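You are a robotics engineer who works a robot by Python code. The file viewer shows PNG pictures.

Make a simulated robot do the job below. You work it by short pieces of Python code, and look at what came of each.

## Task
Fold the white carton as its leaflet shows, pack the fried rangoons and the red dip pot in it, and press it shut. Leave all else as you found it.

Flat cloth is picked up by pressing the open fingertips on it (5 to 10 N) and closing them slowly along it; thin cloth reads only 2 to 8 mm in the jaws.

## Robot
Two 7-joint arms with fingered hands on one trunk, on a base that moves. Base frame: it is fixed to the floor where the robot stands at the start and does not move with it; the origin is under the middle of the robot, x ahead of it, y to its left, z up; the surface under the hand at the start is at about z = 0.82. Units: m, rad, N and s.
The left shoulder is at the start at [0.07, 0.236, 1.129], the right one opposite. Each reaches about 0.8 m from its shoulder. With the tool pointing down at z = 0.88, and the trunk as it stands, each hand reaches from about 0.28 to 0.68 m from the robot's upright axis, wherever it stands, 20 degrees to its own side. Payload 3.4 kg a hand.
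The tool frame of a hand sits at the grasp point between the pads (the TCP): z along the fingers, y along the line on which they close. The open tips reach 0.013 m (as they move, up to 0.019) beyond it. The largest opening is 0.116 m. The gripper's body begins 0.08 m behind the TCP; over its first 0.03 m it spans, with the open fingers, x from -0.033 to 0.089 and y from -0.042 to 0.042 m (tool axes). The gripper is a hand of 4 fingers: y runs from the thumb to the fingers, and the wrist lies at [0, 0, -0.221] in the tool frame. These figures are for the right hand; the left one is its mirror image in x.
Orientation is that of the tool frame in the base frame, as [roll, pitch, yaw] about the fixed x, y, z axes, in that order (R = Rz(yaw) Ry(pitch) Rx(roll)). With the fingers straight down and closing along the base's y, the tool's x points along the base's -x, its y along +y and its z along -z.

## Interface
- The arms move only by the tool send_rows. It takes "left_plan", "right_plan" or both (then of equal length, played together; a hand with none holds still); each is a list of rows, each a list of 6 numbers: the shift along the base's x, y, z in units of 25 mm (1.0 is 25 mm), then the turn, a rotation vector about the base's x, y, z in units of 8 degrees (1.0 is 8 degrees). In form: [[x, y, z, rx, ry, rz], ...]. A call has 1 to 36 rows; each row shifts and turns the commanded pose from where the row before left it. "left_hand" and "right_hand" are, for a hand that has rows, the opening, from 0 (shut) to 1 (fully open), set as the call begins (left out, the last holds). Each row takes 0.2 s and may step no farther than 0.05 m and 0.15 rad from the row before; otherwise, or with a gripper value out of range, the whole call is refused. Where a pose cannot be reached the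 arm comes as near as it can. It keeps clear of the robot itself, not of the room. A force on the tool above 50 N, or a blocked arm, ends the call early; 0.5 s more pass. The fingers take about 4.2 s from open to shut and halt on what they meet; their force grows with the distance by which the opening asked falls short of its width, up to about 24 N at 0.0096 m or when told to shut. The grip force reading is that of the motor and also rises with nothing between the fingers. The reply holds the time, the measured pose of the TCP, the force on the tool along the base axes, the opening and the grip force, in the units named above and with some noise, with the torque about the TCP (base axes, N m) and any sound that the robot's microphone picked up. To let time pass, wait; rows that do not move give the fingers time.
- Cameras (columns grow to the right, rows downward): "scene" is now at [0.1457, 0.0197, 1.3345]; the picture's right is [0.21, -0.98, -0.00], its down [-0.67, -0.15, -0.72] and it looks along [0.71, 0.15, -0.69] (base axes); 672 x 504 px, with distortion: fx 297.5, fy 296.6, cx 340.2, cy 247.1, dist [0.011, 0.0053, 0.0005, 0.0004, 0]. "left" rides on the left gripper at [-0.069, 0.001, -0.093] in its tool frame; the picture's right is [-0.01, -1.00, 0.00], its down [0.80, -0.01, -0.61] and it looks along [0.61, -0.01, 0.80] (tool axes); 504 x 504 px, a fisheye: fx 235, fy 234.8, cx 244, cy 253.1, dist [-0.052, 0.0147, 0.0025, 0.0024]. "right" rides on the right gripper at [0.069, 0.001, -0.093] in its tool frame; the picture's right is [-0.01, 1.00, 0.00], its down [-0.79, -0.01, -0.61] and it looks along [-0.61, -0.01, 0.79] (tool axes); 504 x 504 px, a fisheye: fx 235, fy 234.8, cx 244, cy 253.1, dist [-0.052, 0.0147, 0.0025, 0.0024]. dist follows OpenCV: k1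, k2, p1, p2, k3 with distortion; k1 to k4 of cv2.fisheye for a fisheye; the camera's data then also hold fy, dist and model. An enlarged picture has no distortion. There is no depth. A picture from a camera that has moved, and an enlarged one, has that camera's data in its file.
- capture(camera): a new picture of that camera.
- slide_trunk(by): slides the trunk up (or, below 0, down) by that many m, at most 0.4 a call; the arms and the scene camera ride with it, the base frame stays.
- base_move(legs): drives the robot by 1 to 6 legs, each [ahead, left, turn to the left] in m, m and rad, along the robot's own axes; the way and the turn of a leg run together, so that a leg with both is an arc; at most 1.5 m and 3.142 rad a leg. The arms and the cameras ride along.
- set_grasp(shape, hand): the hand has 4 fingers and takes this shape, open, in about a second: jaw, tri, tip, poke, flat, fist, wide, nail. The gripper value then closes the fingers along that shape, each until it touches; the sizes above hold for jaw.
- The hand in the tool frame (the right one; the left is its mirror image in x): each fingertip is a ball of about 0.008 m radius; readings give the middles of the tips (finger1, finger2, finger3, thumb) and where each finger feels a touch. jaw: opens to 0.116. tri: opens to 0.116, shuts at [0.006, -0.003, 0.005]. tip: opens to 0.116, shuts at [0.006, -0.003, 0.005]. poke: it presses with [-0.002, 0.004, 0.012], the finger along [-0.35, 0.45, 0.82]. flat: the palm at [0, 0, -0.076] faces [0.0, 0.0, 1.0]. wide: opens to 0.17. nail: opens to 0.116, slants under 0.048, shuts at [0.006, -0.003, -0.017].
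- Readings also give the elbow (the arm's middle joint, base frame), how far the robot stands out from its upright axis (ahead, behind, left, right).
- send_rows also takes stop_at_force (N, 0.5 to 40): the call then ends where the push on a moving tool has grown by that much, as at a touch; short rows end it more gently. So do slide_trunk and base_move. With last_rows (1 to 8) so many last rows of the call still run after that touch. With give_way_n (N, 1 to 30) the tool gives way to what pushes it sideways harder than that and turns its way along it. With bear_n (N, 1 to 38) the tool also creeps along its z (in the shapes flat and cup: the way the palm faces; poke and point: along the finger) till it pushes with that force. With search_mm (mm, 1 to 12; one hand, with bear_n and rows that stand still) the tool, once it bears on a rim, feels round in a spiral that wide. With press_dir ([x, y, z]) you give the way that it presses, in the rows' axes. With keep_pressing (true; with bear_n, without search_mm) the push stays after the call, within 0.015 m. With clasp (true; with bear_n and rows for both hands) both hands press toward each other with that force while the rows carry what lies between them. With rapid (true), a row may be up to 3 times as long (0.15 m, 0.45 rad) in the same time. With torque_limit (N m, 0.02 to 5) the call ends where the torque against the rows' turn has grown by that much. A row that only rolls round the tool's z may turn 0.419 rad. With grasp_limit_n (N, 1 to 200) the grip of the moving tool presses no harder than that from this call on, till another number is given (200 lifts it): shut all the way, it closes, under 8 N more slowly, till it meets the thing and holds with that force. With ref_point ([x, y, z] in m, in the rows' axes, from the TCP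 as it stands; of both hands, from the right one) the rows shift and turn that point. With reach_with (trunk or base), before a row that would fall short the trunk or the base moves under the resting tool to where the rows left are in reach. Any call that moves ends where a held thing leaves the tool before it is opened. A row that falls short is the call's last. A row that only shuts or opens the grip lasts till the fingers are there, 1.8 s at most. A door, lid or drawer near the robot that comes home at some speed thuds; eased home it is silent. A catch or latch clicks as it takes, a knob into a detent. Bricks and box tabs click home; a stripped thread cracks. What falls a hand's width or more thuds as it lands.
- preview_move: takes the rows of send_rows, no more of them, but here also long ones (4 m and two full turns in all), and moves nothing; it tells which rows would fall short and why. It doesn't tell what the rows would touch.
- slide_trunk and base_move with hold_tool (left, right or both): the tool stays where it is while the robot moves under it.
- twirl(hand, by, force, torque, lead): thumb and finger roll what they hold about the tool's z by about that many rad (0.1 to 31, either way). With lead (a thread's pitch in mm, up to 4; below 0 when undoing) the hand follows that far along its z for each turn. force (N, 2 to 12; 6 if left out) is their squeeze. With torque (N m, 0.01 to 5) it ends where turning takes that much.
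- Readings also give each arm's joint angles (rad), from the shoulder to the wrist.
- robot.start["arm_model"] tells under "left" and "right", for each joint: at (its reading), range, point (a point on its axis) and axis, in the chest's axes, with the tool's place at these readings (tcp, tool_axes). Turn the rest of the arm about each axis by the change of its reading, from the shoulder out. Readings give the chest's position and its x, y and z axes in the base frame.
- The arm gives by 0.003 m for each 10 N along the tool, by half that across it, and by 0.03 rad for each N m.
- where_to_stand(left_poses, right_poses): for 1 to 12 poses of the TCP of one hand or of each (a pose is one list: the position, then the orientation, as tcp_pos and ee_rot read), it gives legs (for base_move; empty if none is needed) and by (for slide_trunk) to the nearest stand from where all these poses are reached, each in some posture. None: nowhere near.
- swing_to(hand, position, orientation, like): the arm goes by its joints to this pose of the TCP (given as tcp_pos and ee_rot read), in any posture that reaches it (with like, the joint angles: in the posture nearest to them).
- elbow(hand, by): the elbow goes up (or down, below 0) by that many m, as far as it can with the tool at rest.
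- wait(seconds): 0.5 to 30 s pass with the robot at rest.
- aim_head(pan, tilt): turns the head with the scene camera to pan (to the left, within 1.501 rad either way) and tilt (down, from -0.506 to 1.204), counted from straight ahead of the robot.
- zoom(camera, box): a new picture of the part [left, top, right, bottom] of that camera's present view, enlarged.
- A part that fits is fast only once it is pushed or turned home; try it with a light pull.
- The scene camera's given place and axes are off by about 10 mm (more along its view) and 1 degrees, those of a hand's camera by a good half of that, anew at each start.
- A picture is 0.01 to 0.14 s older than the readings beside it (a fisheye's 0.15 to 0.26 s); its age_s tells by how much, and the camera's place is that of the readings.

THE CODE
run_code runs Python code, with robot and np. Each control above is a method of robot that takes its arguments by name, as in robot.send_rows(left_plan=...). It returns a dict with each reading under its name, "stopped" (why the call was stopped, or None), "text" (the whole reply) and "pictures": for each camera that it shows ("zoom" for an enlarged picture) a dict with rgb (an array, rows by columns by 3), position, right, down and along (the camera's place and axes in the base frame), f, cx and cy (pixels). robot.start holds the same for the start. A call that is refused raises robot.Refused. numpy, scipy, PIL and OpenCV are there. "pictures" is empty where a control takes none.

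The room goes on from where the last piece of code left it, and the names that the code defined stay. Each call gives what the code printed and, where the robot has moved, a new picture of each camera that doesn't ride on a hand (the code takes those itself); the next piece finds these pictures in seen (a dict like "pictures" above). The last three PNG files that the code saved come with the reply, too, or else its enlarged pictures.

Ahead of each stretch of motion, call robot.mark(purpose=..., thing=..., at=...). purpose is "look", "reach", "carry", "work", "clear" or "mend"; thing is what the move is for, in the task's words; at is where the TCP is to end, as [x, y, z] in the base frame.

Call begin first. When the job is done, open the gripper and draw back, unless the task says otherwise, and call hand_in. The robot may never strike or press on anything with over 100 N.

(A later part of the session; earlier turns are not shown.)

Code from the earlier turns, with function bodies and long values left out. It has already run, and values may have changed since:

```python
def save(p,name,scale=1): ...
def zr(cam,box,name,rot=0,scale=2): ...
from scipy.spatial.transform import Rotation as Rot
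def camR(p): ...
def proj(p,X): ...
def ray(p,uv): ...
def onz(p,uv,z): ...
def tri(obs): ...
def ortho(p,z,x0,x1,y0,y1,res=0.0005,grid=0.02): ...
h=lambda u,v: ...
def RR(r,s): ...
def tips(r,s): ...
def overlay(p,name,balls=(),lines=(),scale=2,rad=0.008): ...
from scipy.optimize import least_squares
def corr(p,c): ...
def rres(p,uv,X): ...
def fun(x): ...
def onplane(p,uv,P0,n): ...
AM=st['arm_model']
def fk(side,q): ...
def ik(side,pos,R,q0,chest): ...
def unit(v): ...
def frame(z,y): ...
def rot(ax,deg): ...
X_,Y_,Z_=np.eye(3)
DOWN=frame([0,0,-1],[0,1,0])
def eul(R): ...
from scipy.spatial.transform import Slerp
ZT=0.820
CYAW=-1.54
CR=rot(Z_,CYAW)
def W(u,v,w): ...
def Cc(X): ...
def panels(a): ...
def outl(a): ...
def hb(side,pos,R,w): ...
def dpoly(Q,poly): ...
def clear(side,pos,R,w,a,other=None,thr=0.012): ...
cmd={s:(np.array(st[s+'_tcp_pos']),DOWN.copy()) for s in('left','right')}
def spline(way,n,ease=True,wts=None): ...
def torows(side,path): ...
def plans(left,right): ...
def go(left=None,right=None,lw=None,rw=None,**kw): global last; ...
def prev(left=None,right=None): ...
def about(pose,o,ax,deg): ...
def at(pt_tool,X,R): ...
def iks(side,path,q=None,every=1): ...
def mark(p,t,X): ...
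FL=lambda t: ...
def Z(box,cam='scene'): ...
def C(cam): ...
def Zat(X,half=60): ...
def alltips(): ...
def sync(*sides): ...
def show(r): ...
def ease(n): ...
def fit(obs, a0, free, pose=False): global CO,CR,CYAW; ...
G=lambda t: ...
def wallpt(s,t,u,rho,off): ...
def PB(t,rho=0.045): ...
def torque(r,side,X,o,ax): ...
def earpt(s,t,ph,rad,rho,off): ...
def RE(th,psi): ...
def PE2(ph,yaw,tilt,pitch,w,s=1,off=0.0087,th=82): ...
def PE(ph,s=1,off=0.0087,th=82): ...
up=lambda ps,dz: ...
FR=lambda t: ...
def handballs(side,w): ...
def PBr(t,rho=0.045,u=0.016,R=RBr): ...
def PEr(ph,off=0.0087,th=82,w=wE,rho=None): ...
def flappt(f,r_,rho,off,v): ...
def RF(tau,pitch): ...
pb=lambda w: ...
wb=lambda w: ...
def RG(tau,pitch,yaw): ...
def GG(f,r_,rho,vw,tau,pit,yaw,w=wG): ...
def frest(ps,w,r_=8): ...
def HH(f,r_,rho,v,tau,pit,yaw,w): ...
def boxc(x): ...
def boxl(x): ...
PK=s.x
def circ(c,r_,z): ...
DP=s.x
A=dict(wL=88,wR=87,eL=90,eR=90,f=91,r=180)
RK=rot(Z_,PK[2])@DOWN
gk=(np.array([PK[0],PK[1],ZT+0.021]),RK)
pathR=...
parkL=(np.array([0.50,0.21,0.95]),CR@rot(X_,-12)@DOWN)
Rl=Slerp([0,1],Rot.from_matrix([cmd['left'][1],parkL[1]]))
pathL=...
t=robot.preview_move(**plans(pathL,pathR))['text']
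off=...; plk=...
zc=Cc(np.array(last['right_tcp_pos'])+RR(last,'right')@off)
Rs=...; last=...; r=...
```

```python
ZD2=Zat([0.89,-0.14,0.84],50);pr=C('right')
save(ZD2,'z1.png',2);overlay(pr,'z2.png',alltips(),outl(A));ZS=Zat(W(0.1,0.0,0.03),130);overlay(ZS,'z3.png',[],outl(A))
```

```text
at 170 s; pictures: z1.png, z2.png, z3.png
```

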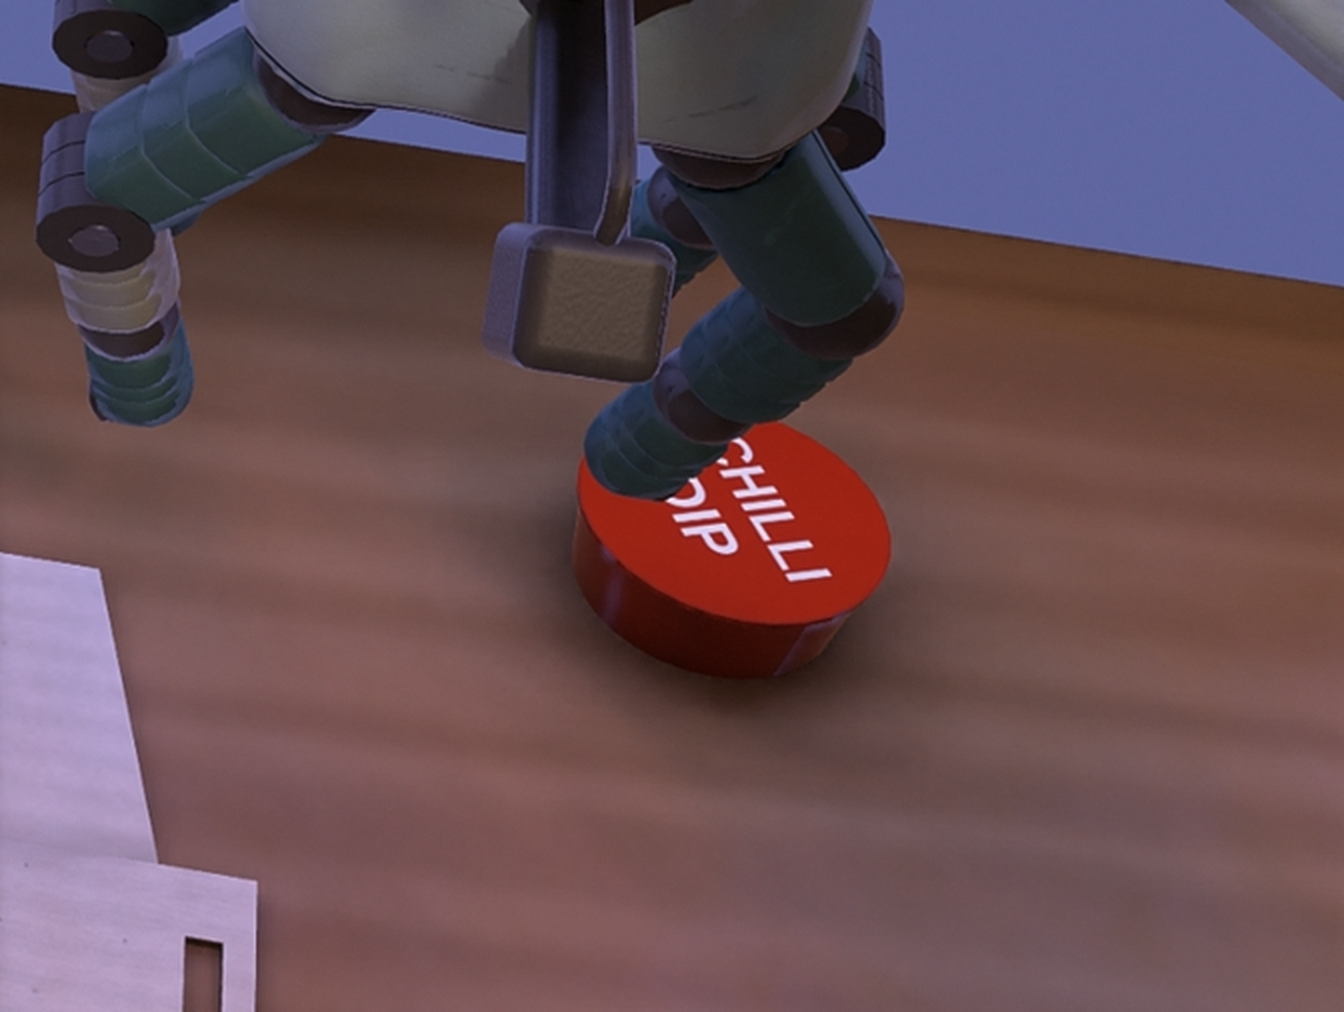

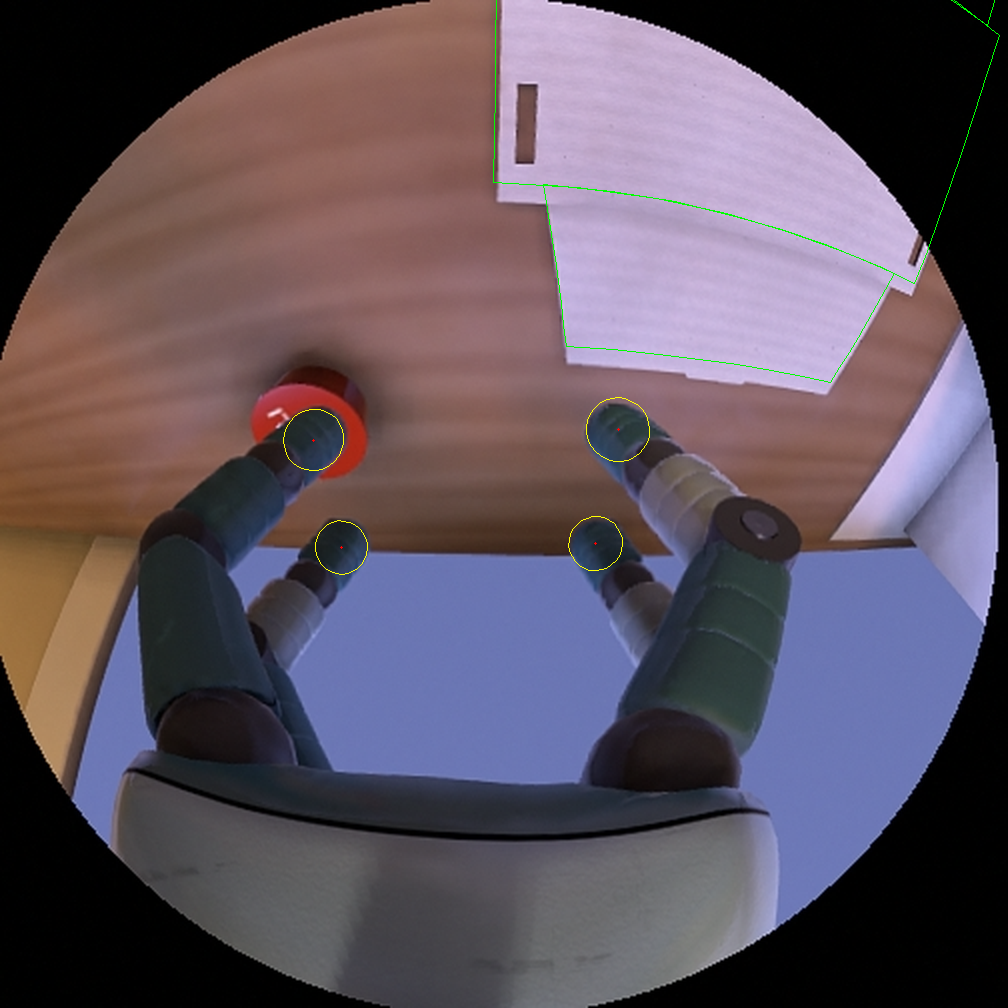

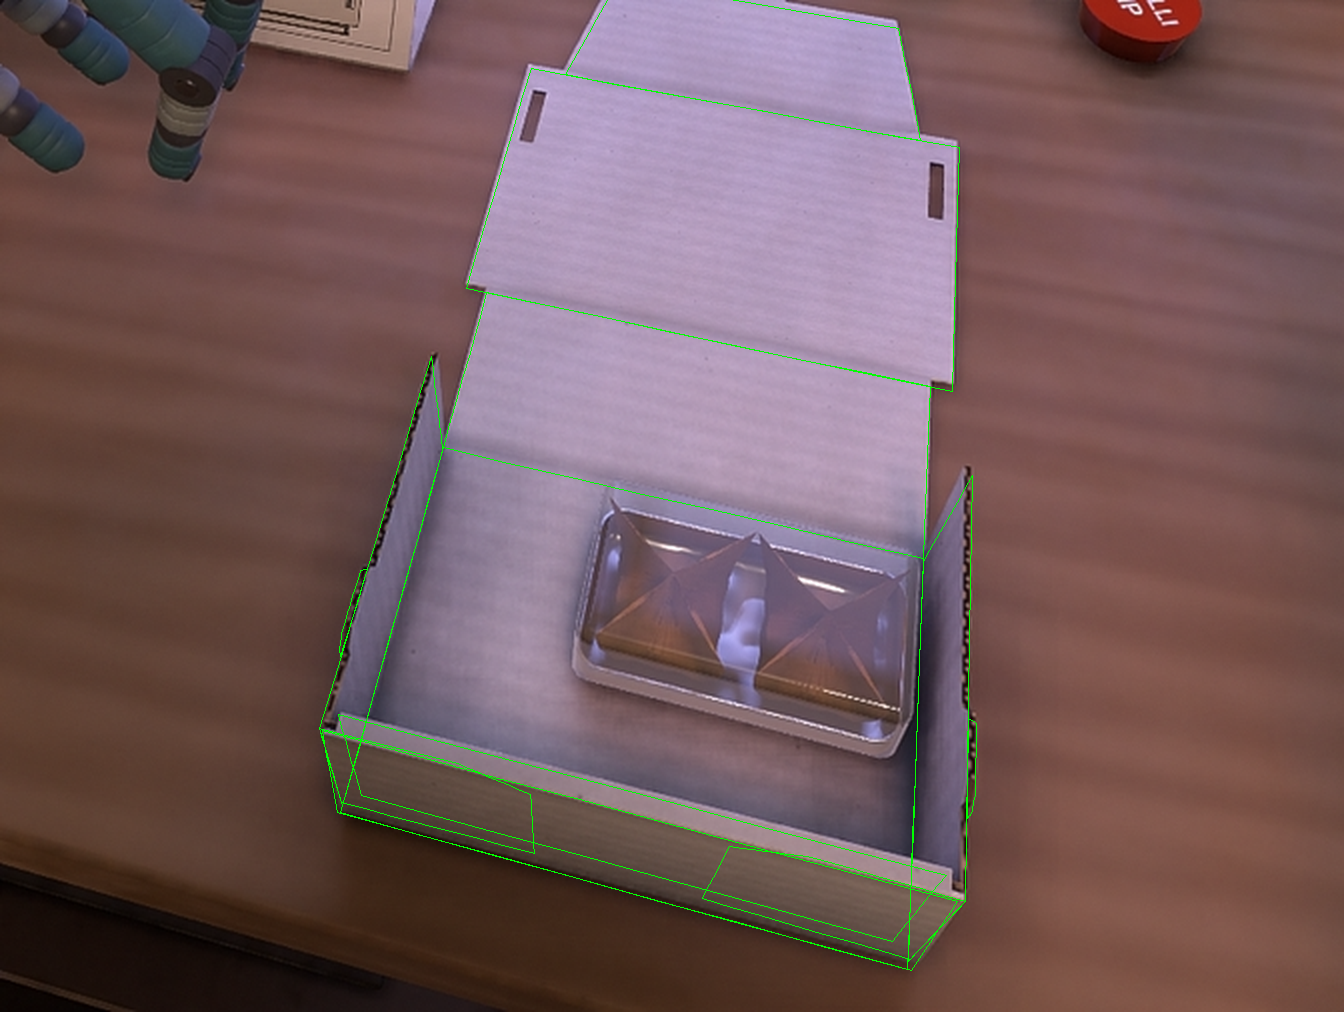

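```python
def fitpot(top):
    s=least_squares(lambda x:[1000*(np.linalg.norm(onz(p,h(*uv),0.839)[:2]-x[:2])-0.0251) for p,uv in top],[.89,-.14]);print(s.x,np.round(s.fun,1));return s.x
c1=fitpot([(ZD2,uv) for uv in[(577,495),(891,545),(780,625),(770,421),(850,468),(640,580),(860,603)]])
c2=fitpot([(pr,uv) for uv in[(252,418),(368,437),(330,477),(300,384),(350,403)]])
DP[:2]=0.6*c1+0.4*c2
sync('left','right')
RD=rot(Y_,-11)@DOWN;gd=at([0,0,.005],[DP[0],DP[1],ZT+0.0145],RD)
path=spline([cmd['right'],up(gd,0.03)],7)
mark('reach','red dip pot',gd[0])
r=go(right=path,rw=0.056)
pr=C('right');overlay(pr,'z2.png',alltips(),[circ(DP,DP[2],DP[3]),circ(DP,DP[4],ZT)]+outl(A))
```

```text
[ 0.8941 -0.1479] [ 0.4  0.3 -0.  -0.   0.3  0.1  0. ]
[ 0.8969 -0.146 ] [-0.4 -0.2 -1.  -0.8  0.1]
t 171.8 stopped: None
  left [0.6687, 0.2118, 0.9459] err mm [-1.  -0.2  0.7] deg [ 0.  -0.7  0.2] F [-0.9, 0.2, 0.3] T [0.02, 0.01, 0.0] w 0.0262 g 0.1 q [ 1.48  1.1  -1.36  1.98 -1.43  1.54 -0.71]
  right [0.8914, -0.149, 0.8707] err mm [-2.9 -1.9  1.3] deg [-0.4 -0.4  0.2] F [-0.2, 0.1, -0.5] T [0.01, 0.01, 0.02] w 0.0551 g 0.2 q [ 1.37  0.25 -1.26  0.8  -2.    1.44  2.09]
at 172 s; pictures: scene, z2.png
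```

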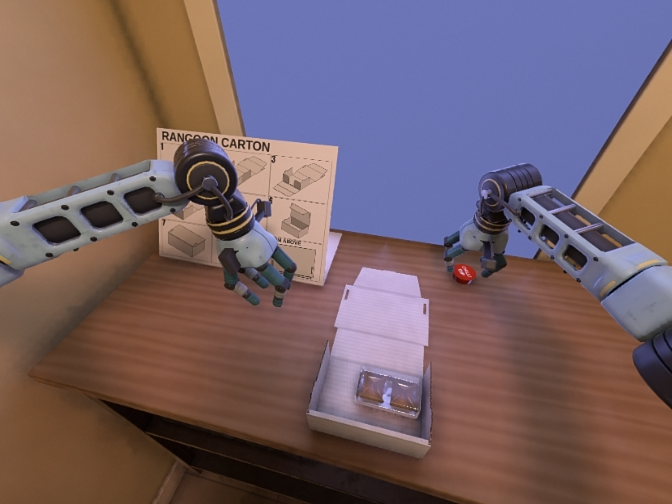

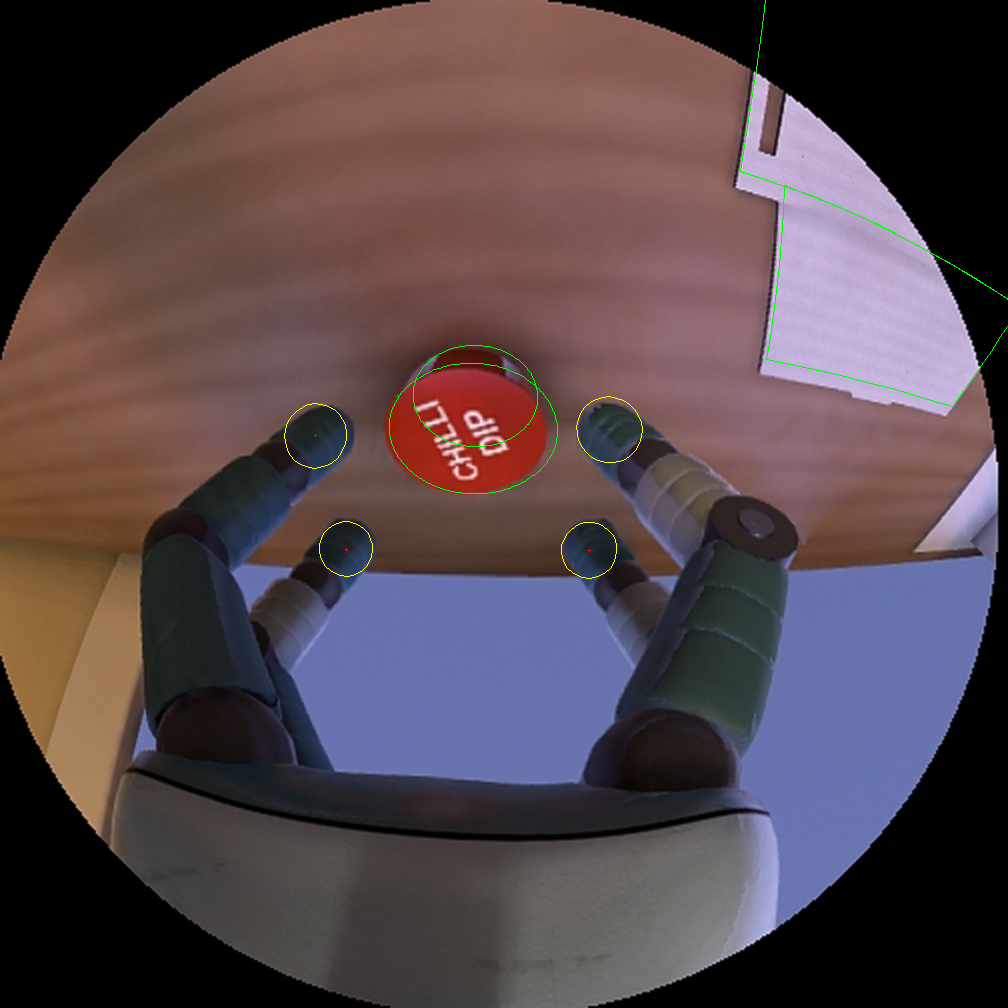

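```python
sync('right')
RD=rot(Y_,-9)@DOWN;gd=at([0,0,.005],[DP[0],DP[1]-0.0005,ZT+0.0128],RD)
path=spline([cmd['right'],gd],6);t=robot.preview_move(**plans(None,path))['text'];print(t)
if t.startswith('every row'):
    r=go(right=path,rw=0.048,stop_at_force=4);print(tips(last,'right'))
    r=go(right=[cmd['right']]*6,rw=0.0,grasp_limit_n=8);print(r['right_fingertips'])
    if 0.02<r['right_gripper_width']<0.045:
        sync('right');g_=cmd['right'];offD=g_[1].T@(np.r_[tips(last,'right').mean(0)[:2],ZT]-g_[0])
        mark('carry','red dip pot',W(0.079,0.053,0.02))
        r=go(right=spline([g_,(g_[0]+[-0.012,0.004,0.04],g_[1])],5))
    pr=C('right');overlay(pr,'z2.png',alltips());overlay(Zat(cmd['right'][0],50),'z1.png')
```

```text
every row is in reach
right fingertips at the last pose, as now bent (base frame): [[0.878, -0.11, 0.829], [0.915, -0.11, 0.835], [0.915, -0.181, 0.837], [0.879, -0.182, 0.831]]
t 174.6 stopped: None
  left [0.6686, 0.2118, 0.946] err mm [-1.1 -0.2  0.8] deg [ 0.  -0.7  0.2] F [-0.6, 0.4, 0.1] T [-0.03, 0.02, 0.04] w 0.0262 g 0.0 q [ 1.48  1.1  -1.36  1.98 -1.43  1.54 -0.71]
  right [0.896, -0.1461, 0.8364] err mm [ 1.6  1.5 -1.3] deg [-0.3  0.2  0.1] F [1.3, -0.2, 2.1] T [0.04, 0.06, -0.02] w 0.0485 g 0.1 q [ 1.35  0.13 -1.27  0.58 -1.99  1.39  1.99]
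   right_touch : [[0.0226, 0.0357, 0.0122], None, None, None]
[[ 0.8773 -0.1151  0.8291]
 [ 0.9155 -0.1141  0.8351]
 [ 0.916  -0.1776  0.8354]
 [ 0.8795 -0.1767  0.8296]]
t 176.9 stopped: None
  left [0.6686, 0.212, 0.9459] err mm [-1.1  0.   0.7] deg [ 0.  -0.7  0.2] F [-0.7, -1.1, -0.6] T [0.0, 0.0, -0.03] w 0.0262 g 0.1 q [ 1.48  1.1  -1.36  1.98 -1.43  1.54 -0.71]
  right [0.8956, -0.1444, 0.8367] err mm [ 1.2  3.2 -1. ] deg [-0.3  0.2  0.1] F [-0.1, 0.4, 1.8] T [0.09, 0.05, 0.01] w 0.0332 g 8.5 q [ 1.35  0.13 -1.26  0.57 -1.99  1.39  1.99]
   left_mean force : [0.14, -0.15, -0.06]
   right_mean force : [-0.09, 0.75, 1.93]
   right_touch : [[0.0164, 0.0225, 0.0063], [-0.0152, 0.0199, 0.0032], [-0.016, -0.0181, 0.003], [0.0152, -0.0187, 0.0035]]
[[0.0193, 0.0246, 0.0039], [-0.0195, 0.025, 0.0048], [-0.0188, -0.0236, 0.005], [0.0194, -0.0226, 0.0037]]
t 178.4 stopped: None
  left [0.6688, 0.2118, 0.9459] err mm [-0.9 -0.2  0.7] deg [ 0.  -0.7  0.2] F [-0.6, -0.9, -0.1] T [0.0, -0.01, 0.01] w 0.0262 g 0.0 q [ 1.48  1.1  -1.36  1.98 -1.43  1.54 -0.71]
  right [0.8847, -0.1425, 0.8788] err mm [ 1.1 -2.1  2.1] deg [-0.4 -0.1  0.3] F [-0.1, -0.7, -0.2] T [-0.01, 0.01, -0.02] w 0.034 g 5.6 q [ 1.38  0.23 -1.26  0.8  -1.98  1.5   2.1 ]
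   right_touch : [[0.0149, 0.0196, 0.0032], [-0.0147, 0.0202, 0.0022], [-0.016, -0.0177, 0.0032], [0.0151, -0.0191, 0.0027]]
at 178 s; pictures: scene, z2.png, z1.png
```

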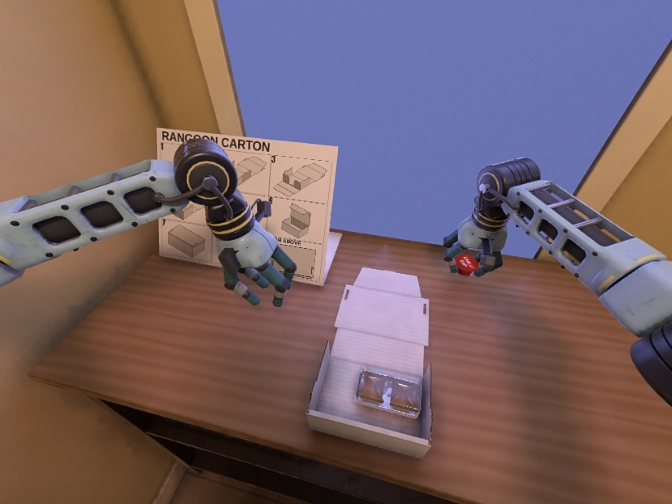

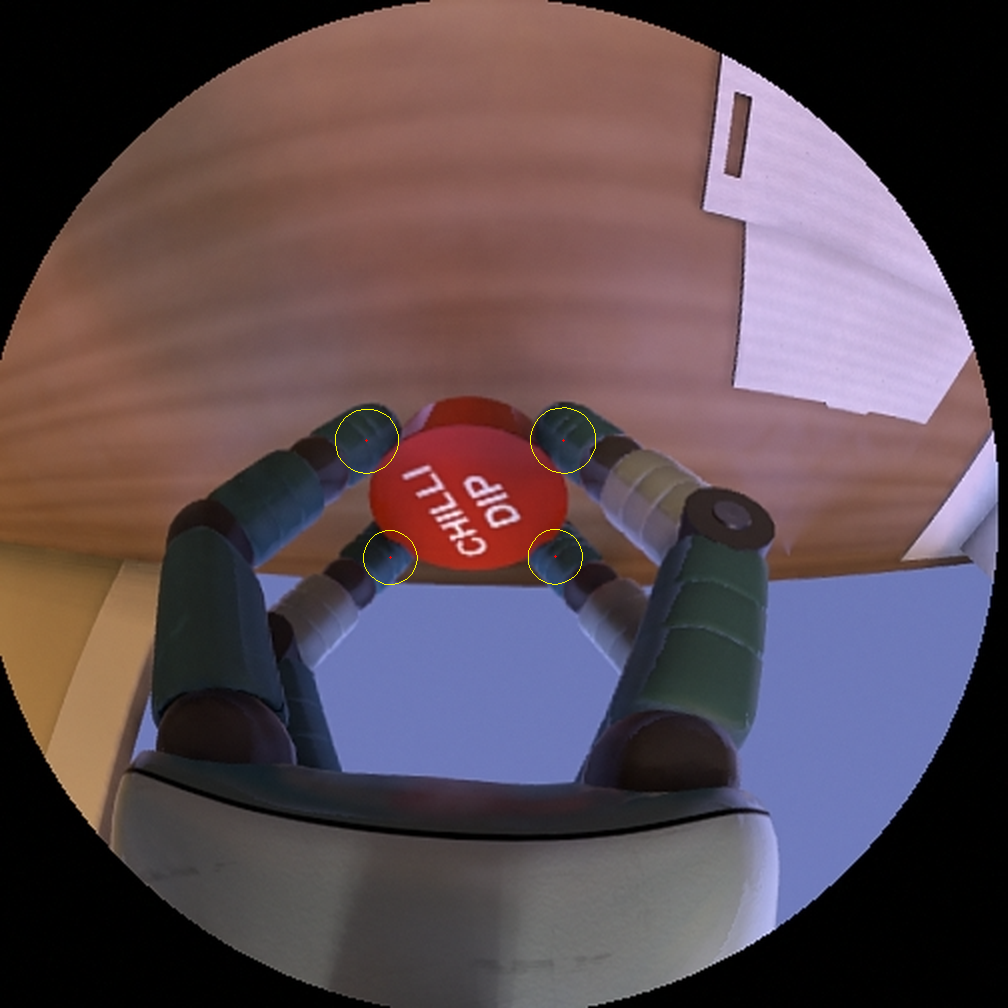

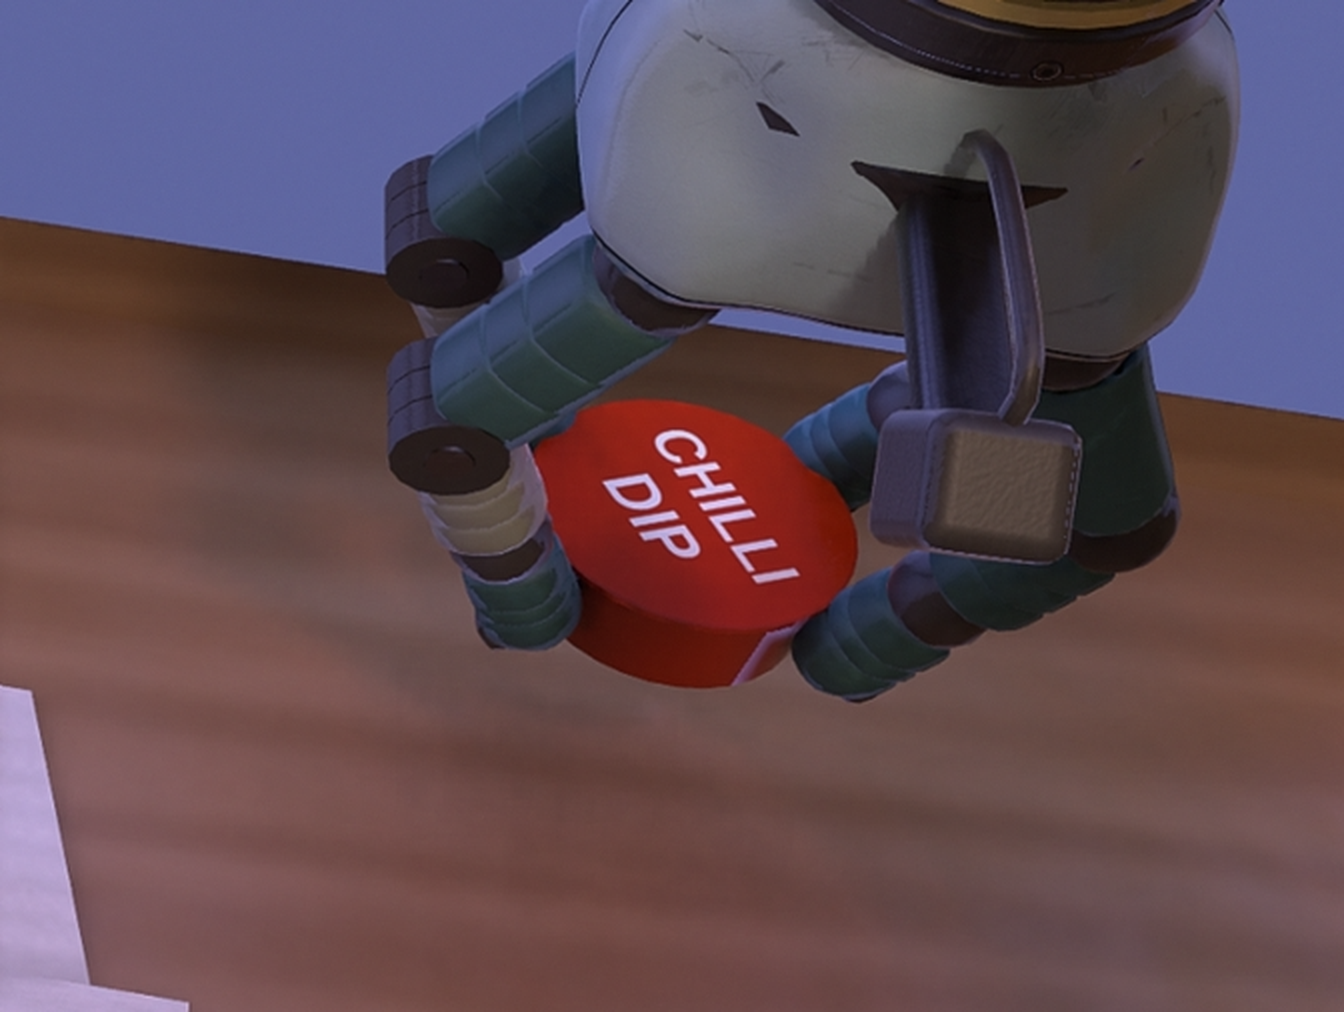

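```python
def lidframe(b,l,t=0):
    d=lambda a:np.array([np.cos(np.radians(a)),0,np.sin(np.radians(a))])
    H=.1175*d(t)+.064*d(t+b);e=d(t+b+l);n=d(t+b+l+90);return H,e,n
def RFK(b,l,inc,t=0,v=-0.081,s=0.081,offn=0):
    H,e,n=lidframe(b,l,t);R=CR@rot(X_,-inc)@rot(Y_,-(t+b+l))@rot(X_,90)@DOWN
    p=H+s*e+offn*n;return at([0,0,.005],W(p[0],v,p[2]),R)
wT=0.072
def RLT(tilt,pitch): return CR@rot(X_,-tilt)@rot(Y_,-pitch)@rot(Z_,90)@DOWN
def tuckpt(b,l,k,a_,off,v):
    H,e,n=lidframe(b,l);_,e2,n2=lidframe(b,l+k);p=H+.1125*e+a_*e2-off*n2;return W(p[0],v,p[2])
fb=[-.019,.008+wT/2,.005]
seqR=[RFK(-2,0,30,10)]+[RFK(b,3,np.interp(b,[15,70],[30,0])) for b in range(15,91,15)]+[RFK(90,l,0) for l in range(10,71,15)]
seqL=[at([0,0,.005],W(0.003,0.045,0.073),RLT(0,0)),at([0,0,.005],W(-0.008,0.045,0.073),RLT(0,10))]+[at(fb,tuckpt(90,45,k,0.045,.0087,0.045),RLT(38,0)) for k in (0,40,80,115)]+[at(fb,tuckpt(90,68,105,0.035,.0087,0.045),RLT(35,0)),at(fb,W(0.025,0.01,0.074),RLT(15,8))]
for bx in (0.08,0.11,0.14):
  for dz in (0,):
    ch=np.array([0.003+bx,0,1.13+dz]);print('base',bx,dz)
    q=np.array(last['right_joint angles']);o=[]
    for ps in seqR: q,e,P=ik('right',*ps,q,ch);o.append((round(e,3),np.round(q,1).tolist()))
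    for i in (0,3,6,8,len(o)-1): print('  R',o[i])
    q=np.array(last['left_joint angles'])
    for ps in seqL: q,e,P=ik('left',*ps,q,ch);print('  L',round(e,3),np.round(q,1).tolist(),np.round(P[3],2))
```

```text
base 0.08 0
  R (np.float64(0.048), [1.3, 0.1, -0.7, 0.1, -1.4, 1.3, 1.3])
  R (np.float64(0.016), [1.3, 0.1, -0.5, 0.1, -1.3, 1.5, 0.5])
  R (np.float64(0.055), [1.2, 0.1, -0.5, 0.1, -1.1, 1.8, -0.4])
  R (np.float64(0.074), [1.2, 0.1, -0.5, 0.1, -1.0, 1.8, -0.8])
  R (np.float64(0.089), [1.0, 0.1, -0.7, 0.1, -0.9, 1.9, -1.7])
  L 0.0 [1.5, 0.5, -1.5, 1.8, -1.6, 1.6, 1.2] [0.4  0.35 1.11]
  L 0.0 [1.5, 0.6, -1.5, 2.0, -1.8, 1.6, 1.4] [0.39 0.36 1.12]
  L 0.0 [1.4, 0.7, -1.2, 1.7, -1.2, 1.3, 0.9] [0.37 0.4  1.11]
  L 0.0 [1.4, 0.8, -1.2, 1.8, -1.3, 1.3, 0.9] [0.36 0.41 1.1 ]
  L 0.0 [1.3, 0.8, -1.2, 1.8, -1.3, 1.2, 0.9] [0.36 0.41 1.09]
  L 0.0 [1.3, 0.8, -1.3, 1.7, -1.3, 1.2, 0.8] [0.36 0.4  1.08]
  L 0.0 [1.3, 0.8, -1.3, 1.7, -1.4, 1.2, 0.8] [0.36 0.41 1.07]
  L 0.0 [1.5, 0.5, -1.5, 1.6, -1.7, 1.3, 1.1] [0.4  0.34 1.11]
base 0.11 0
  R (np.float64(0.025), [1.2, 0.1, -0.7, 0.3, -1.4, 1.4, 1.3])
  R (np.float64(0.0), [1.1, 0.2, -0.5, 0.5, -1.2, 1.5, 0.7])
  R (np.float64(0.0), [0.5, 0.4, -0.3, 1.4, -1.1, 1.3, 0.2])
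  R (np.float64(0.0), [0.4, 0.4, -0.2, 1.6, -1.2, 1.3, -0.2])
  R (np.float64(0.0), [0.2, 0.4, -0.2, 1.6, -1.2, 1.4, -1.0])
  L 0.0 [1.5, 0.6, -1.5, 1.9, -1.6, 1.6, 1.3] [0.43 0.36 1.11]
  L 0.0 [1.5, 0.6, -1.6, 2.1, -1.8, 1.6, 1.5] [0.42 0.37 1.11]
  L 0.0 [1.4, 0.8, -1.2, 1.8, -1.2, 1.3, 1.0] [0.39 0.42 1.11]
  L 0.0 [1.4, 0.9, -1.2, 1.9, -1.3, 1.2, 1.0] [0.38 0.43 1.1 ]
  L 0.0 [1.3, 0.9, -1.3, 1.9, -1.3, 1.2, 0.9] [0.37 0.43 1.09]
  L 0.0 [1.3, 0.8, -1.3, 1.8, -1.3, 1.2, 0.9] [0.38 0.42 1.08]
  L 0.0 [1.3, 0.8, -1.3, 1.9, -1.4, 1.1, 0.9] [0.38 0.42 1.07]
  L 0.0 [1.5, 0.5, -1.5, 1.8, -1.7, 1.3, 1.2] [0.43 0.35 1.11]
base 0.14 0
  R (np.float64(0.003), [1.2, 0.1, -0.8, 0.2, -1.3, 1.4, 1.3])
  R (np.float64(0.0), [0.9, 0.4, -0.6, 0.9, -1.2, 1.4, 0.8])
  R (np.float64(0.0), [0.4, 0.5, -0.3, 1.6, -1.1, 1.3, 0.2])
  R (np.float64(0.0), [0.3, 0.5, -0.3, 1.7, -1.1, 1.3, -0.2])
  R (np.float64(0.0), [0.1, 0.4, -0.2, 1.8, -1.2, 1.3, -1.0])
  L 0.0 [1.5, 0.6, -1.5, 2.0, -1.6, 1.6, 1.4] [0.45 0.36 1.11]
  L 0.0 [1.5, 0.6, -1.6, 2.2, -1.8, 1.6, 1.6] [0.45 0.37 1.11]
  L 0.0 [1.4, 0.9, -1.2, 1.9, -1.2, 1.3, 1.0] [0.4  0.43 1.11]
  L 0.0 [1.4, 0.9, -1.2, 2.0, -1.3, 1.2, 1.0] [0.39 0.44 1.1 ]
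  L 0.0 [1.3, 0.9, -1.3, 2.0, -1.3, 1.2, 1.0] [0.39 0.44 1.09]
  L 0.0 [1.3, 0.9, -1.3, 2.0, -1.3, 1.1, 0.9] [0.4  0.43 1.08]
  L 0.0 [1.2, 0.9, -1.3, 2.0, -1.4, 1.1, 1.0] [0.39 0.43 1.08]
  L 0.0 [1.4, 0.6, -1.5, 1.9, -1.7, 1.4, 1.3] [0.45 0.36 1.1 ]
at 178 s; pictures: none, as the robot has not moved
```

```python
import inspect
print(cmd, offD, fb, wT)
p=C('scene'); save(p,'s.png') if False else overlay(p,'s.png',[],outl(A))
```

```text
{'left': (array([0.6697, 0.212 , 0.9452]), array([[-0.9998,  0.018 , -0.0038],
       [ 0.0184,  0.978 , -0.2079],
       [ 0.    , -0.2079, -0.9781]])), 'right': (array([ 0.8836, -0.1404,  0.8767]), array([[-0.9877, -0.    ,  0.1564],
       [-0.    ,  1.    ,  0.    ],
       [-0.1564,  0.    , -0.9877]]))} [0.0021 0.0008 0.0166] [-0.019, 0.044, 0.005] 0.072
at 178 s; pictures: s.png
```

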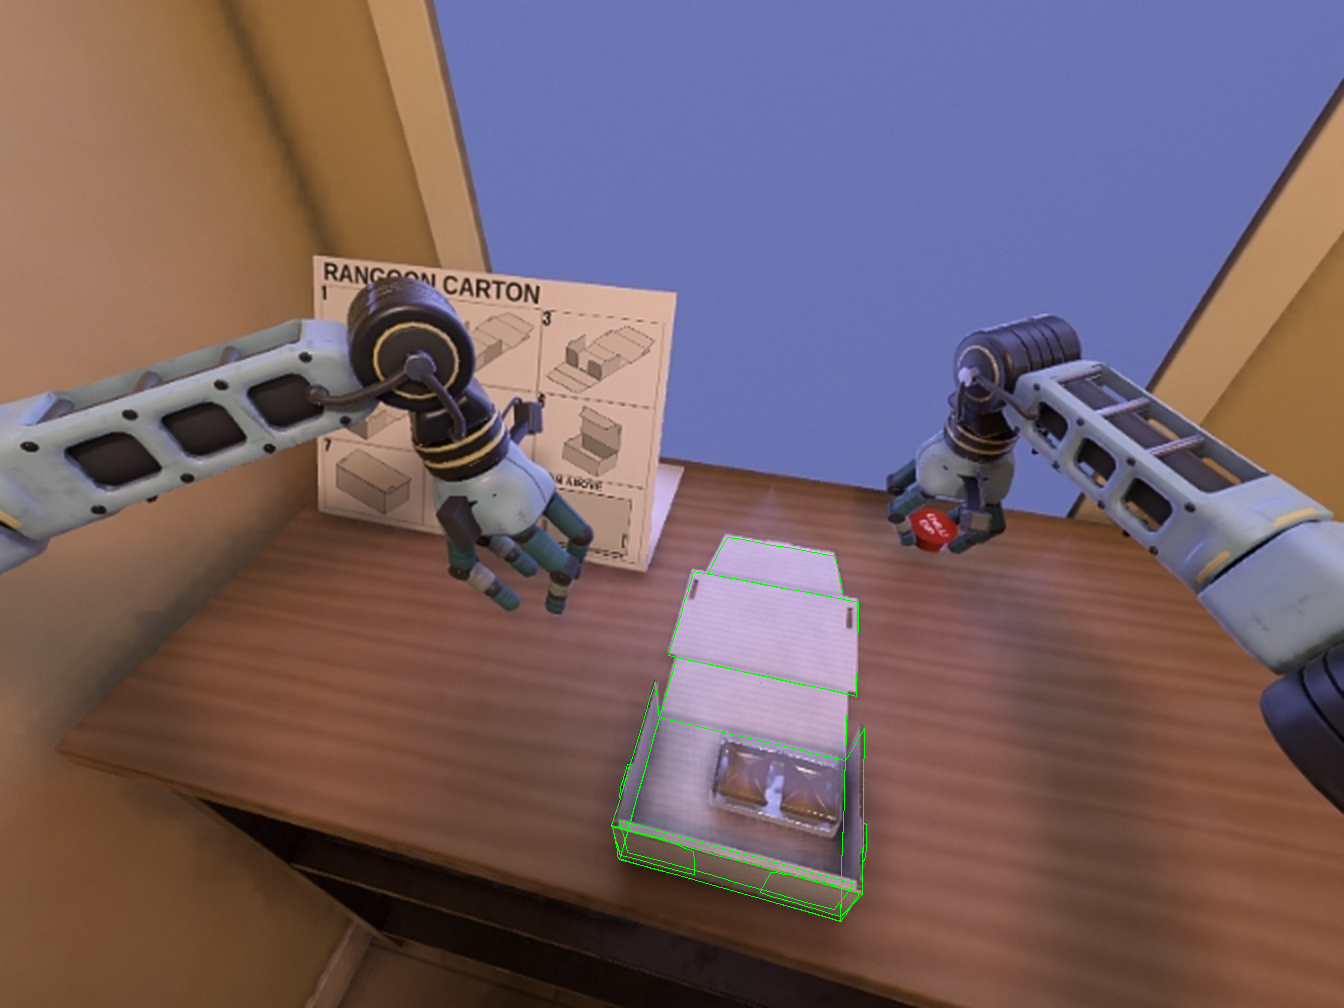

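```python
print(last['chest position'], last['right_joint angles'], last['left_joint angles'])
print(PK,DP)
am=robot.start['arm_model']['right']
print([ (j['range']) for j in am['joints']] if 'joints' in am else am.keys())
RP=CR@rot(Z_,90)@RD
for v in (0.050,0.053,0.055):
    pp=at(offD,W(0.079,v,0.001),RP)
    print(v,pp[0],[clear('right',pp[0],RP,w,A) for w in (0.034,0.05,0.056)])
print(tips(last,'right'))
```

```text
[0.2336, 0.0017, 1.1306] [1.382, 0.232, -1.257, 0.798, -1.976, 1.496, 2.096] [1.482, 1.105, -1.363, 1.979, -1.431, 1.539, -0.71]
[ 0.66   -0.2451 12.9218  0.0976  0.0498  0.0331] [ 0.8952 -0.1471  0.0255  0.8391  0.0209]
dict_keys(['at', 'range', 'point', 'axis', 'slides', 'tcp', 'tool_axes'])
0.05 [0.5974 0.071  0.8387] [{'base': 1, 'wL': 6, 'tL': 8, 'r': 11, 'b': 7, 'table': 3}, {'base': 1, 'wL': 6, 'tL': 8, 'eL': 12, 'r': 8, 'b': 2, 'table': 3}, {'base': 1, 'wL': 6, 'tL': 9, 'eL': 11, 'f': 12, 'r': 7, 'b': 1, 'table': 3}]
0.053 [0.5975 0.074  0.8387] [{'base': 1, 'wL': 3, 'tL': 5, 'r': 11, 'b': 7, 'table': 3}, {'base': 1, 'wL': 3, 'tL': 5, 'eL': 12, 'r': 8, 'b': 2, 'table': 3}, {'base': 1, 'wL': 3, 'tL': 6, 'eL': 11, 'f': 12, 'r': 7, 'b': 1, 'table': 3}]
0.055 [0.5975 0.076  0.8387] [{'base': 1, 'wL': 1, 'tL': 3, 'r': 11, 'b': 7, 'table': 3}, {'base': 1, 'wL': 1, 'tL': 3, 'eL': 12, 'r': 8, 'b': 2, 'table': 3}, {'base': 1, 'wL': 1, 'tL': 4, 'eL': 11, 'f': 12, 'r': 7, 'b': 1, 'table': 3}]
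[[ 0.8661 -0.1181  0.8717]
 [ 0.9044 -0.1167  0.8774]
 [ 0.9047 -0.1652  0.8783]
 [ 0.8662 -0.1664  0.872 ]]
at 178 s; pictures: none, as the robot has not moved
```

```python
p=C('right');overlay(p,'r.png',tips(last,'right'),[])
p=Zat(np.array(last['right_tcp_pos']),50);overlay(p,'z.png',[],[])
```

```text
at 178 s; pictures: r.png, z.png
```

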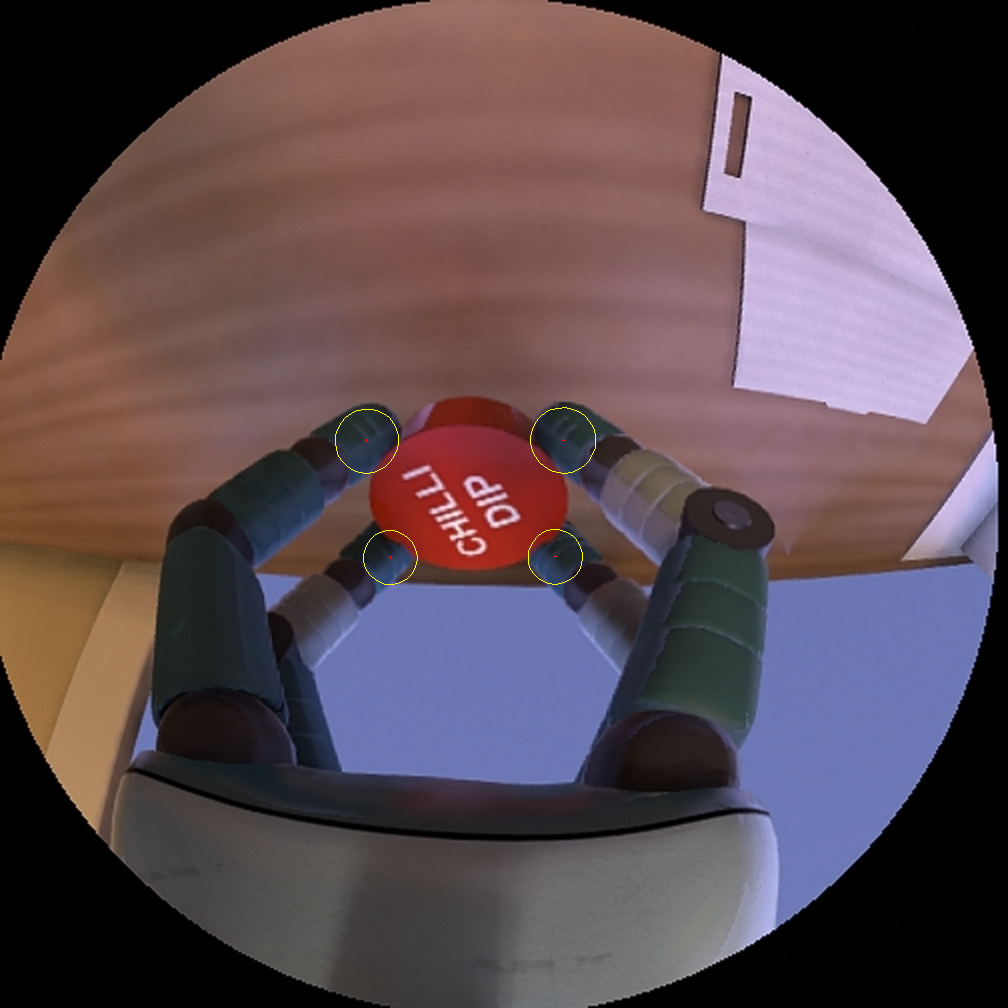

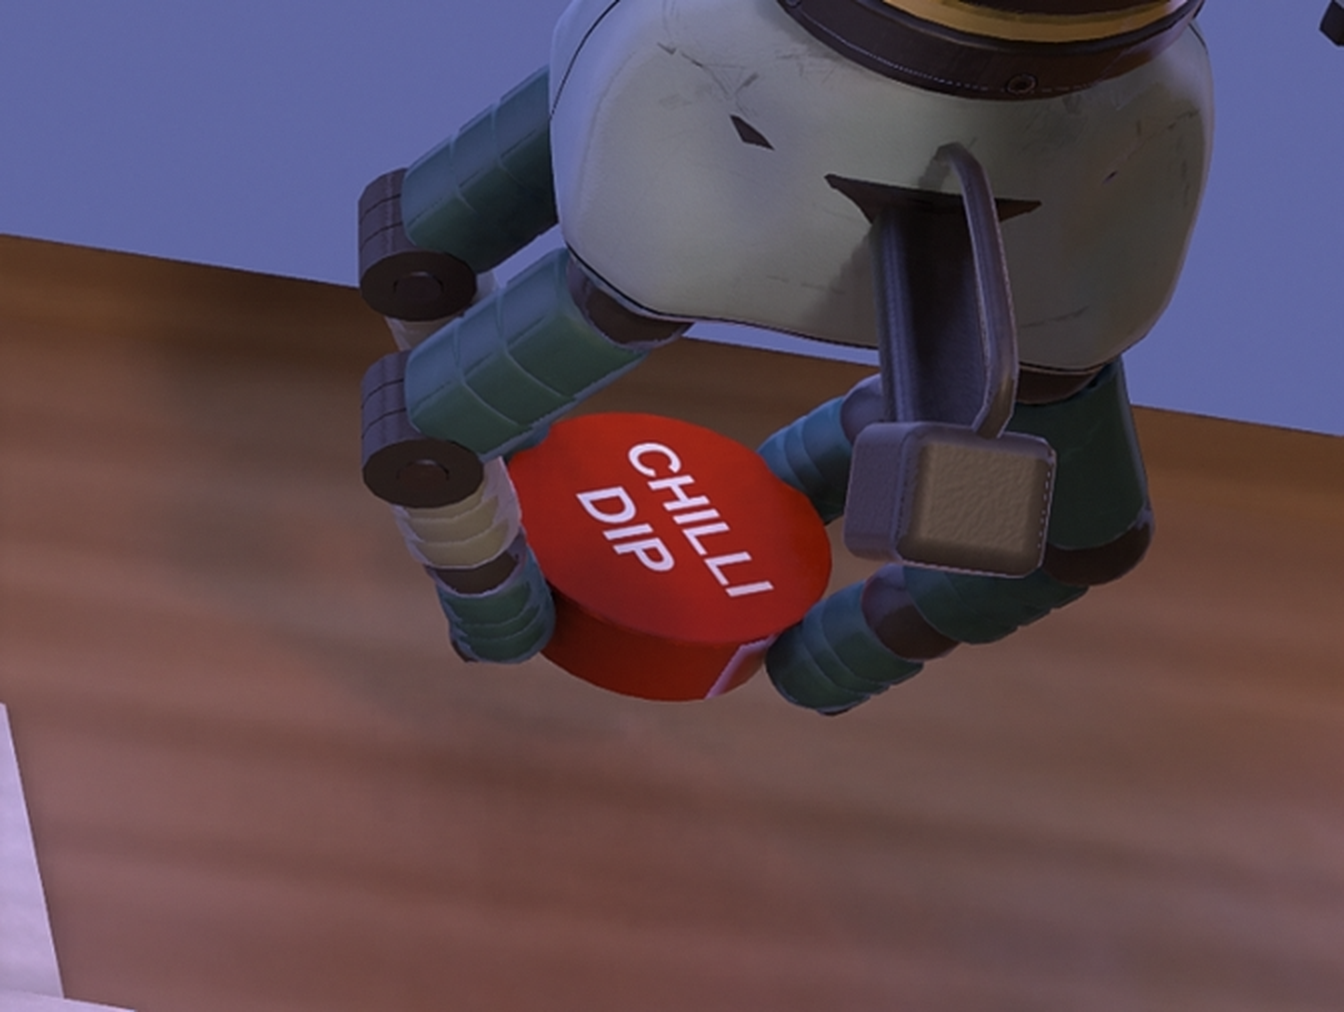

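```python
print(AM['right']['range']);print(AM['left']['range'])
def iks2(side,path,bx,q=None,every=1):
    q=last[side+'_joint angles'] if q is None else q
    ch=np.array(last['chest position']);ch[0]=bx+0.0036
    for i,(p,R) in enumerate(path):
        q,e,P=ik(side,p,R,q,ch)
        if i%every==0 or i==len(path)-1 or e>0.002: print(i,round(e,4),np.round(q,2),'elbow',np.round(P[3],2))
    return q
pp=at(offD,W(0.079,0.052,0.001),RP)
for bx in (0.16,0.18):
    print('bx',bx)
    c=(cmd['right'][0]+[bx-0.23,0,0],cmd['right'][1])
    pa=spline([c,up(pp,0.09),pp],16)
    q=iks2('right',pa,bx,every=4)
    pb=spline([pp,up(pp,0.09),up(RFK(-2,0,30,10,v=-0.12),0.06),RFK(-2,0,30,10)],16)
    q=iks2('right',pb,bx,q,every=4)
    pc=[RFK(b,3,30*(1-b/90)) for b in range(10,91,10)]+[RFK(90,l,0) for l in range(10,71,10)]
    q=iks2('right',pc,bx,q,every=2)
```

```text
[[-1.15192, 2.96706], [-0.40143, 2.56563], [-2.56563, 2.56563], [0.03491, 2.51327], [-2.86234, 2.86234], [-2.00713, 2.00713], [-3.00197, 3.00197]]
[[-1.15192, 2.96706], [-0.40143, 2.56563], [-2.56563, 2.56563], [0.03491, 2.51327], [-2.86234, 2.86234], [-2.00713, 2.00713], [-3.00197, 3.00197]]
bx 0.16
0 0.0 [ 1.37  0.26 -1.26  0.92 -1.97  1.52  2.11] elbow [ 0.5  -0.28  1.09]
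4 0.0 [ 1.35  0.3  -1.26  1.41 -1.9   1.63  2.07] elbow [ 0.49 -0.29  1.08]
8 0.0 [ 1.36  0.18 -1.29  1.55 -1.81  1.65  1.73] elbow [ 0.5  -0.26  1.08]
12 0.0 [ 1.34  0.14 -1.32  1.53 -1.78  1.62  1.35] elbow [ 0.5  -0.25  1.08]
15 0.0 [ 1.23  0.15 -1.41  1.49 -1.87  1.49  1.32] elbow [ 0.49 -0.25  1.04]
0 0.0 [ 1.27  0.15 -1.38  1.51 -1.84  1.53  1.33] elbow [ 0.49 -0.25  1.05]
4 0.0 [ 1.31  0.2  -1.23  1.51 -1.69  1.61  1.44] elbow [ 0.5  -0.26  1.07]
8 0.0002 [ 1.17  0.41 -0.98  1.15 -1.43  1.52  1.44] elbow [ 0.48 -0.32  1.05]
12 0.0002 [ 1.1   0.44 -0.8   0.81 -1.22  1.43  1.59] elbow [ 0.47 -0.33  1.03]
15 0.0002 [ 1.05  0.31 -0.83  0.68 -1.25  1.34  1.48] elbow [ 0.47 -0.3   1.02]
0 0.0002 [ 1.04  0.27 -0.8   0.56 -1.22  1.36  1.29] elbow [ 0.47 -0.29  1.01]
2 0.0001 [ 0.93  0.4  -0.71  0.88 -1.16  1.35  1.08] elbow [ 0.45 -0.32  0.99]
4 0.0001 [ 0.78  0.5  -0.61  1.18 -1.1   1.3   0.84] elbow [ 0.42 -0.35  0.97]
6 0.0001 [ 0.58  0.56 -0.49  1.45 -1.04  1.25  0.55] elbow [ 0.38 -0.37  0.95]
8 0.0001 [ 0.35  0.58 -0.36  1.67 -0.99  1.2   0.19] elbow [ 0.34 -0.38  0.92]
10 0.0 [ 0.25  0.58 -0.29  1.77 -1.03  1.2  -0.09] elbow [ 0.31 -0.38  0.91]
12 0.0 [ 0.13  0.55 -0.23  1.84 -1.07  1.22 -0.45] elbow [ 0.29 -0.37  0.9 ]
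14 0.0 [ 0.03  0.51 -0.19  1.86 -1.12  1.25 -0.84] elbow [ 0.27 -0.36  0.89]
15 0.0 [-0.01  0.48 -0.17  1.86 -1.14  1.28 -1.04] elbow [ 0.26 -0.36  0.89]
bx 0.18
0 0.0 [ 1.36  0.27 -1.26  0.93 -1.97  1.52  2.12] elbow [ 0.52 -0.28  1.08]
4 0.0 [ 1.34  0.32 -1.26  1.47 -1.9   1.64  2.11] elbow [ 0.51 -0.29  1.08]
8 0.0 [ 1.35  0.2  -1.29  1.63 -1.81  1.66  1.8 ] elbow [ 0.52 -0.26  1.08]
12 0.0 [ 1.33  0.16 -1.33  1.61 -1.78  1.63  1.42] elbow [ 0.52 -0.25  1.07]
15 0.0 [ 1.22  0.17 -1.43  1.58 -1.88  1.5   1.39] elbow [ 0.51 -0.25  1.04]
0 0.0 [ 1.26  0.17 -1.39  1.6  -1.85  1.54  1.4 ] elbow [ 0.51 -0.25  1.05]
4 0.0 [ 1.3   0.22 -1.24  1.6  -1.7   1.61  1.51] elbow [ 0.52 -0.27  1.07]
8 0.0001 [ 1.13  0.47 -0.97  1.29 -1.42  1.5   1.5 ] elbow [ 0.49 -0.34  1.04]
12 0.0001 [ 1.02  0.53 -0.8   1.01 -1.2   1.38  1.67] elbow [ 0.47 -0.35  1.02]
15 0.0001 [ 0.96  0.41 -0.84  0.9  -1.24  1.29  1.57] elbow [ 0.47 -0.32  1.  ]
0 0.0 [ 0.94  0.38 -0.81  0.82 -1.2   1.31  1.4 ] elbow [ 0.47 -0.32  0.99]
2 0.0001 [ 0.85  0.47 -0.71  1.06 -1.14  1.3   1.14] elbow [ 0.45 -0.34  0.98]
4 0.0001 [ 0.71  0.55 -0.6   1.31 -1.08  1.26  0.88] elbow [ 0.43 -0.36  0.96]
6 0.0001 [ 0.52  0.61 -0.47  1.56 -1.03  1.21  0.57] elbow [ 0.39 -0.38  0.94]
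8 0.0001 [ 0.28  0.62 -0.34  1.76 -0.98  1.17  0.19] elbow [ 0.34 -0.39  0.92]
10 0.0 [ 0.17  0.61 -0.27  1.85 -1.02  1.17 -0.09] elbow [ 0.32 -0.38  0.91]
12 0.0 [ 0.05  0.58 -0.21  1.92 -1.07  1.19 -0.45] elbow [ 0.29 -0.38  0.9 ]
14 0.0 [-0.05  0.53 -0.16  1.94 -1.12  1.23 -0.84] elbow [ 0.27 -0.37  0.89]
15 0.0 [-0.09  0.5  -0.15  1.93 -1.14  1.26 -1.05] elbow [ 0.26 -0.36  0.89]
at 178 s; pictures: none, as the robot has not moved
```

```python
mark('carry','red dip pot',pp[0])
r=robot.base_move(legs=[[-0.07,0,0]]);last=r;sync('left','right');show(r)
pz=Zat(W(0.10,0,0.02),130);overlay(pz,'z.png',[],outl(A))
p=C('left');overlay(p,'l.png',[],outl(A));pl=p
p=C('right');overlay(p,'r.png',[],outl(A));pr=p
```

```text
t 180.1 stopped: None
  left [0.6006, 0.2122, 0.9466] err mm [0. 0. 0.] deg [ 0.  -0.6  0.2] F [-0.6, 0.8, 0.3] T [0.02, -0.01, 0.0] w 0.0262 g 0.0 q [ 1.48  1.1  -1.36  1.98 -1.43  1.54 -0.71]
  right [0.8148, -0.1407, 0.8767] err mm [0. 0. 0.] deg [-0.4  0.   0.3] F [0.6, -1.1, -0.3] T [0.0, -0.02, 0.0] w 0.034 g 5.2 q [ 1.38  0.23 -1.26  0.79 -1.98  1.5   2.09]
   right_touch : [[0.015, 0.0198, 0.0042], [-0.0154, 0.0195, 0.0018], [-0.0161, -0.0175, 0.0032], [0.0148, -0.0197, 0.0031]]
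at 180 s; pictures: scene, z.png, l.png, r.png
```

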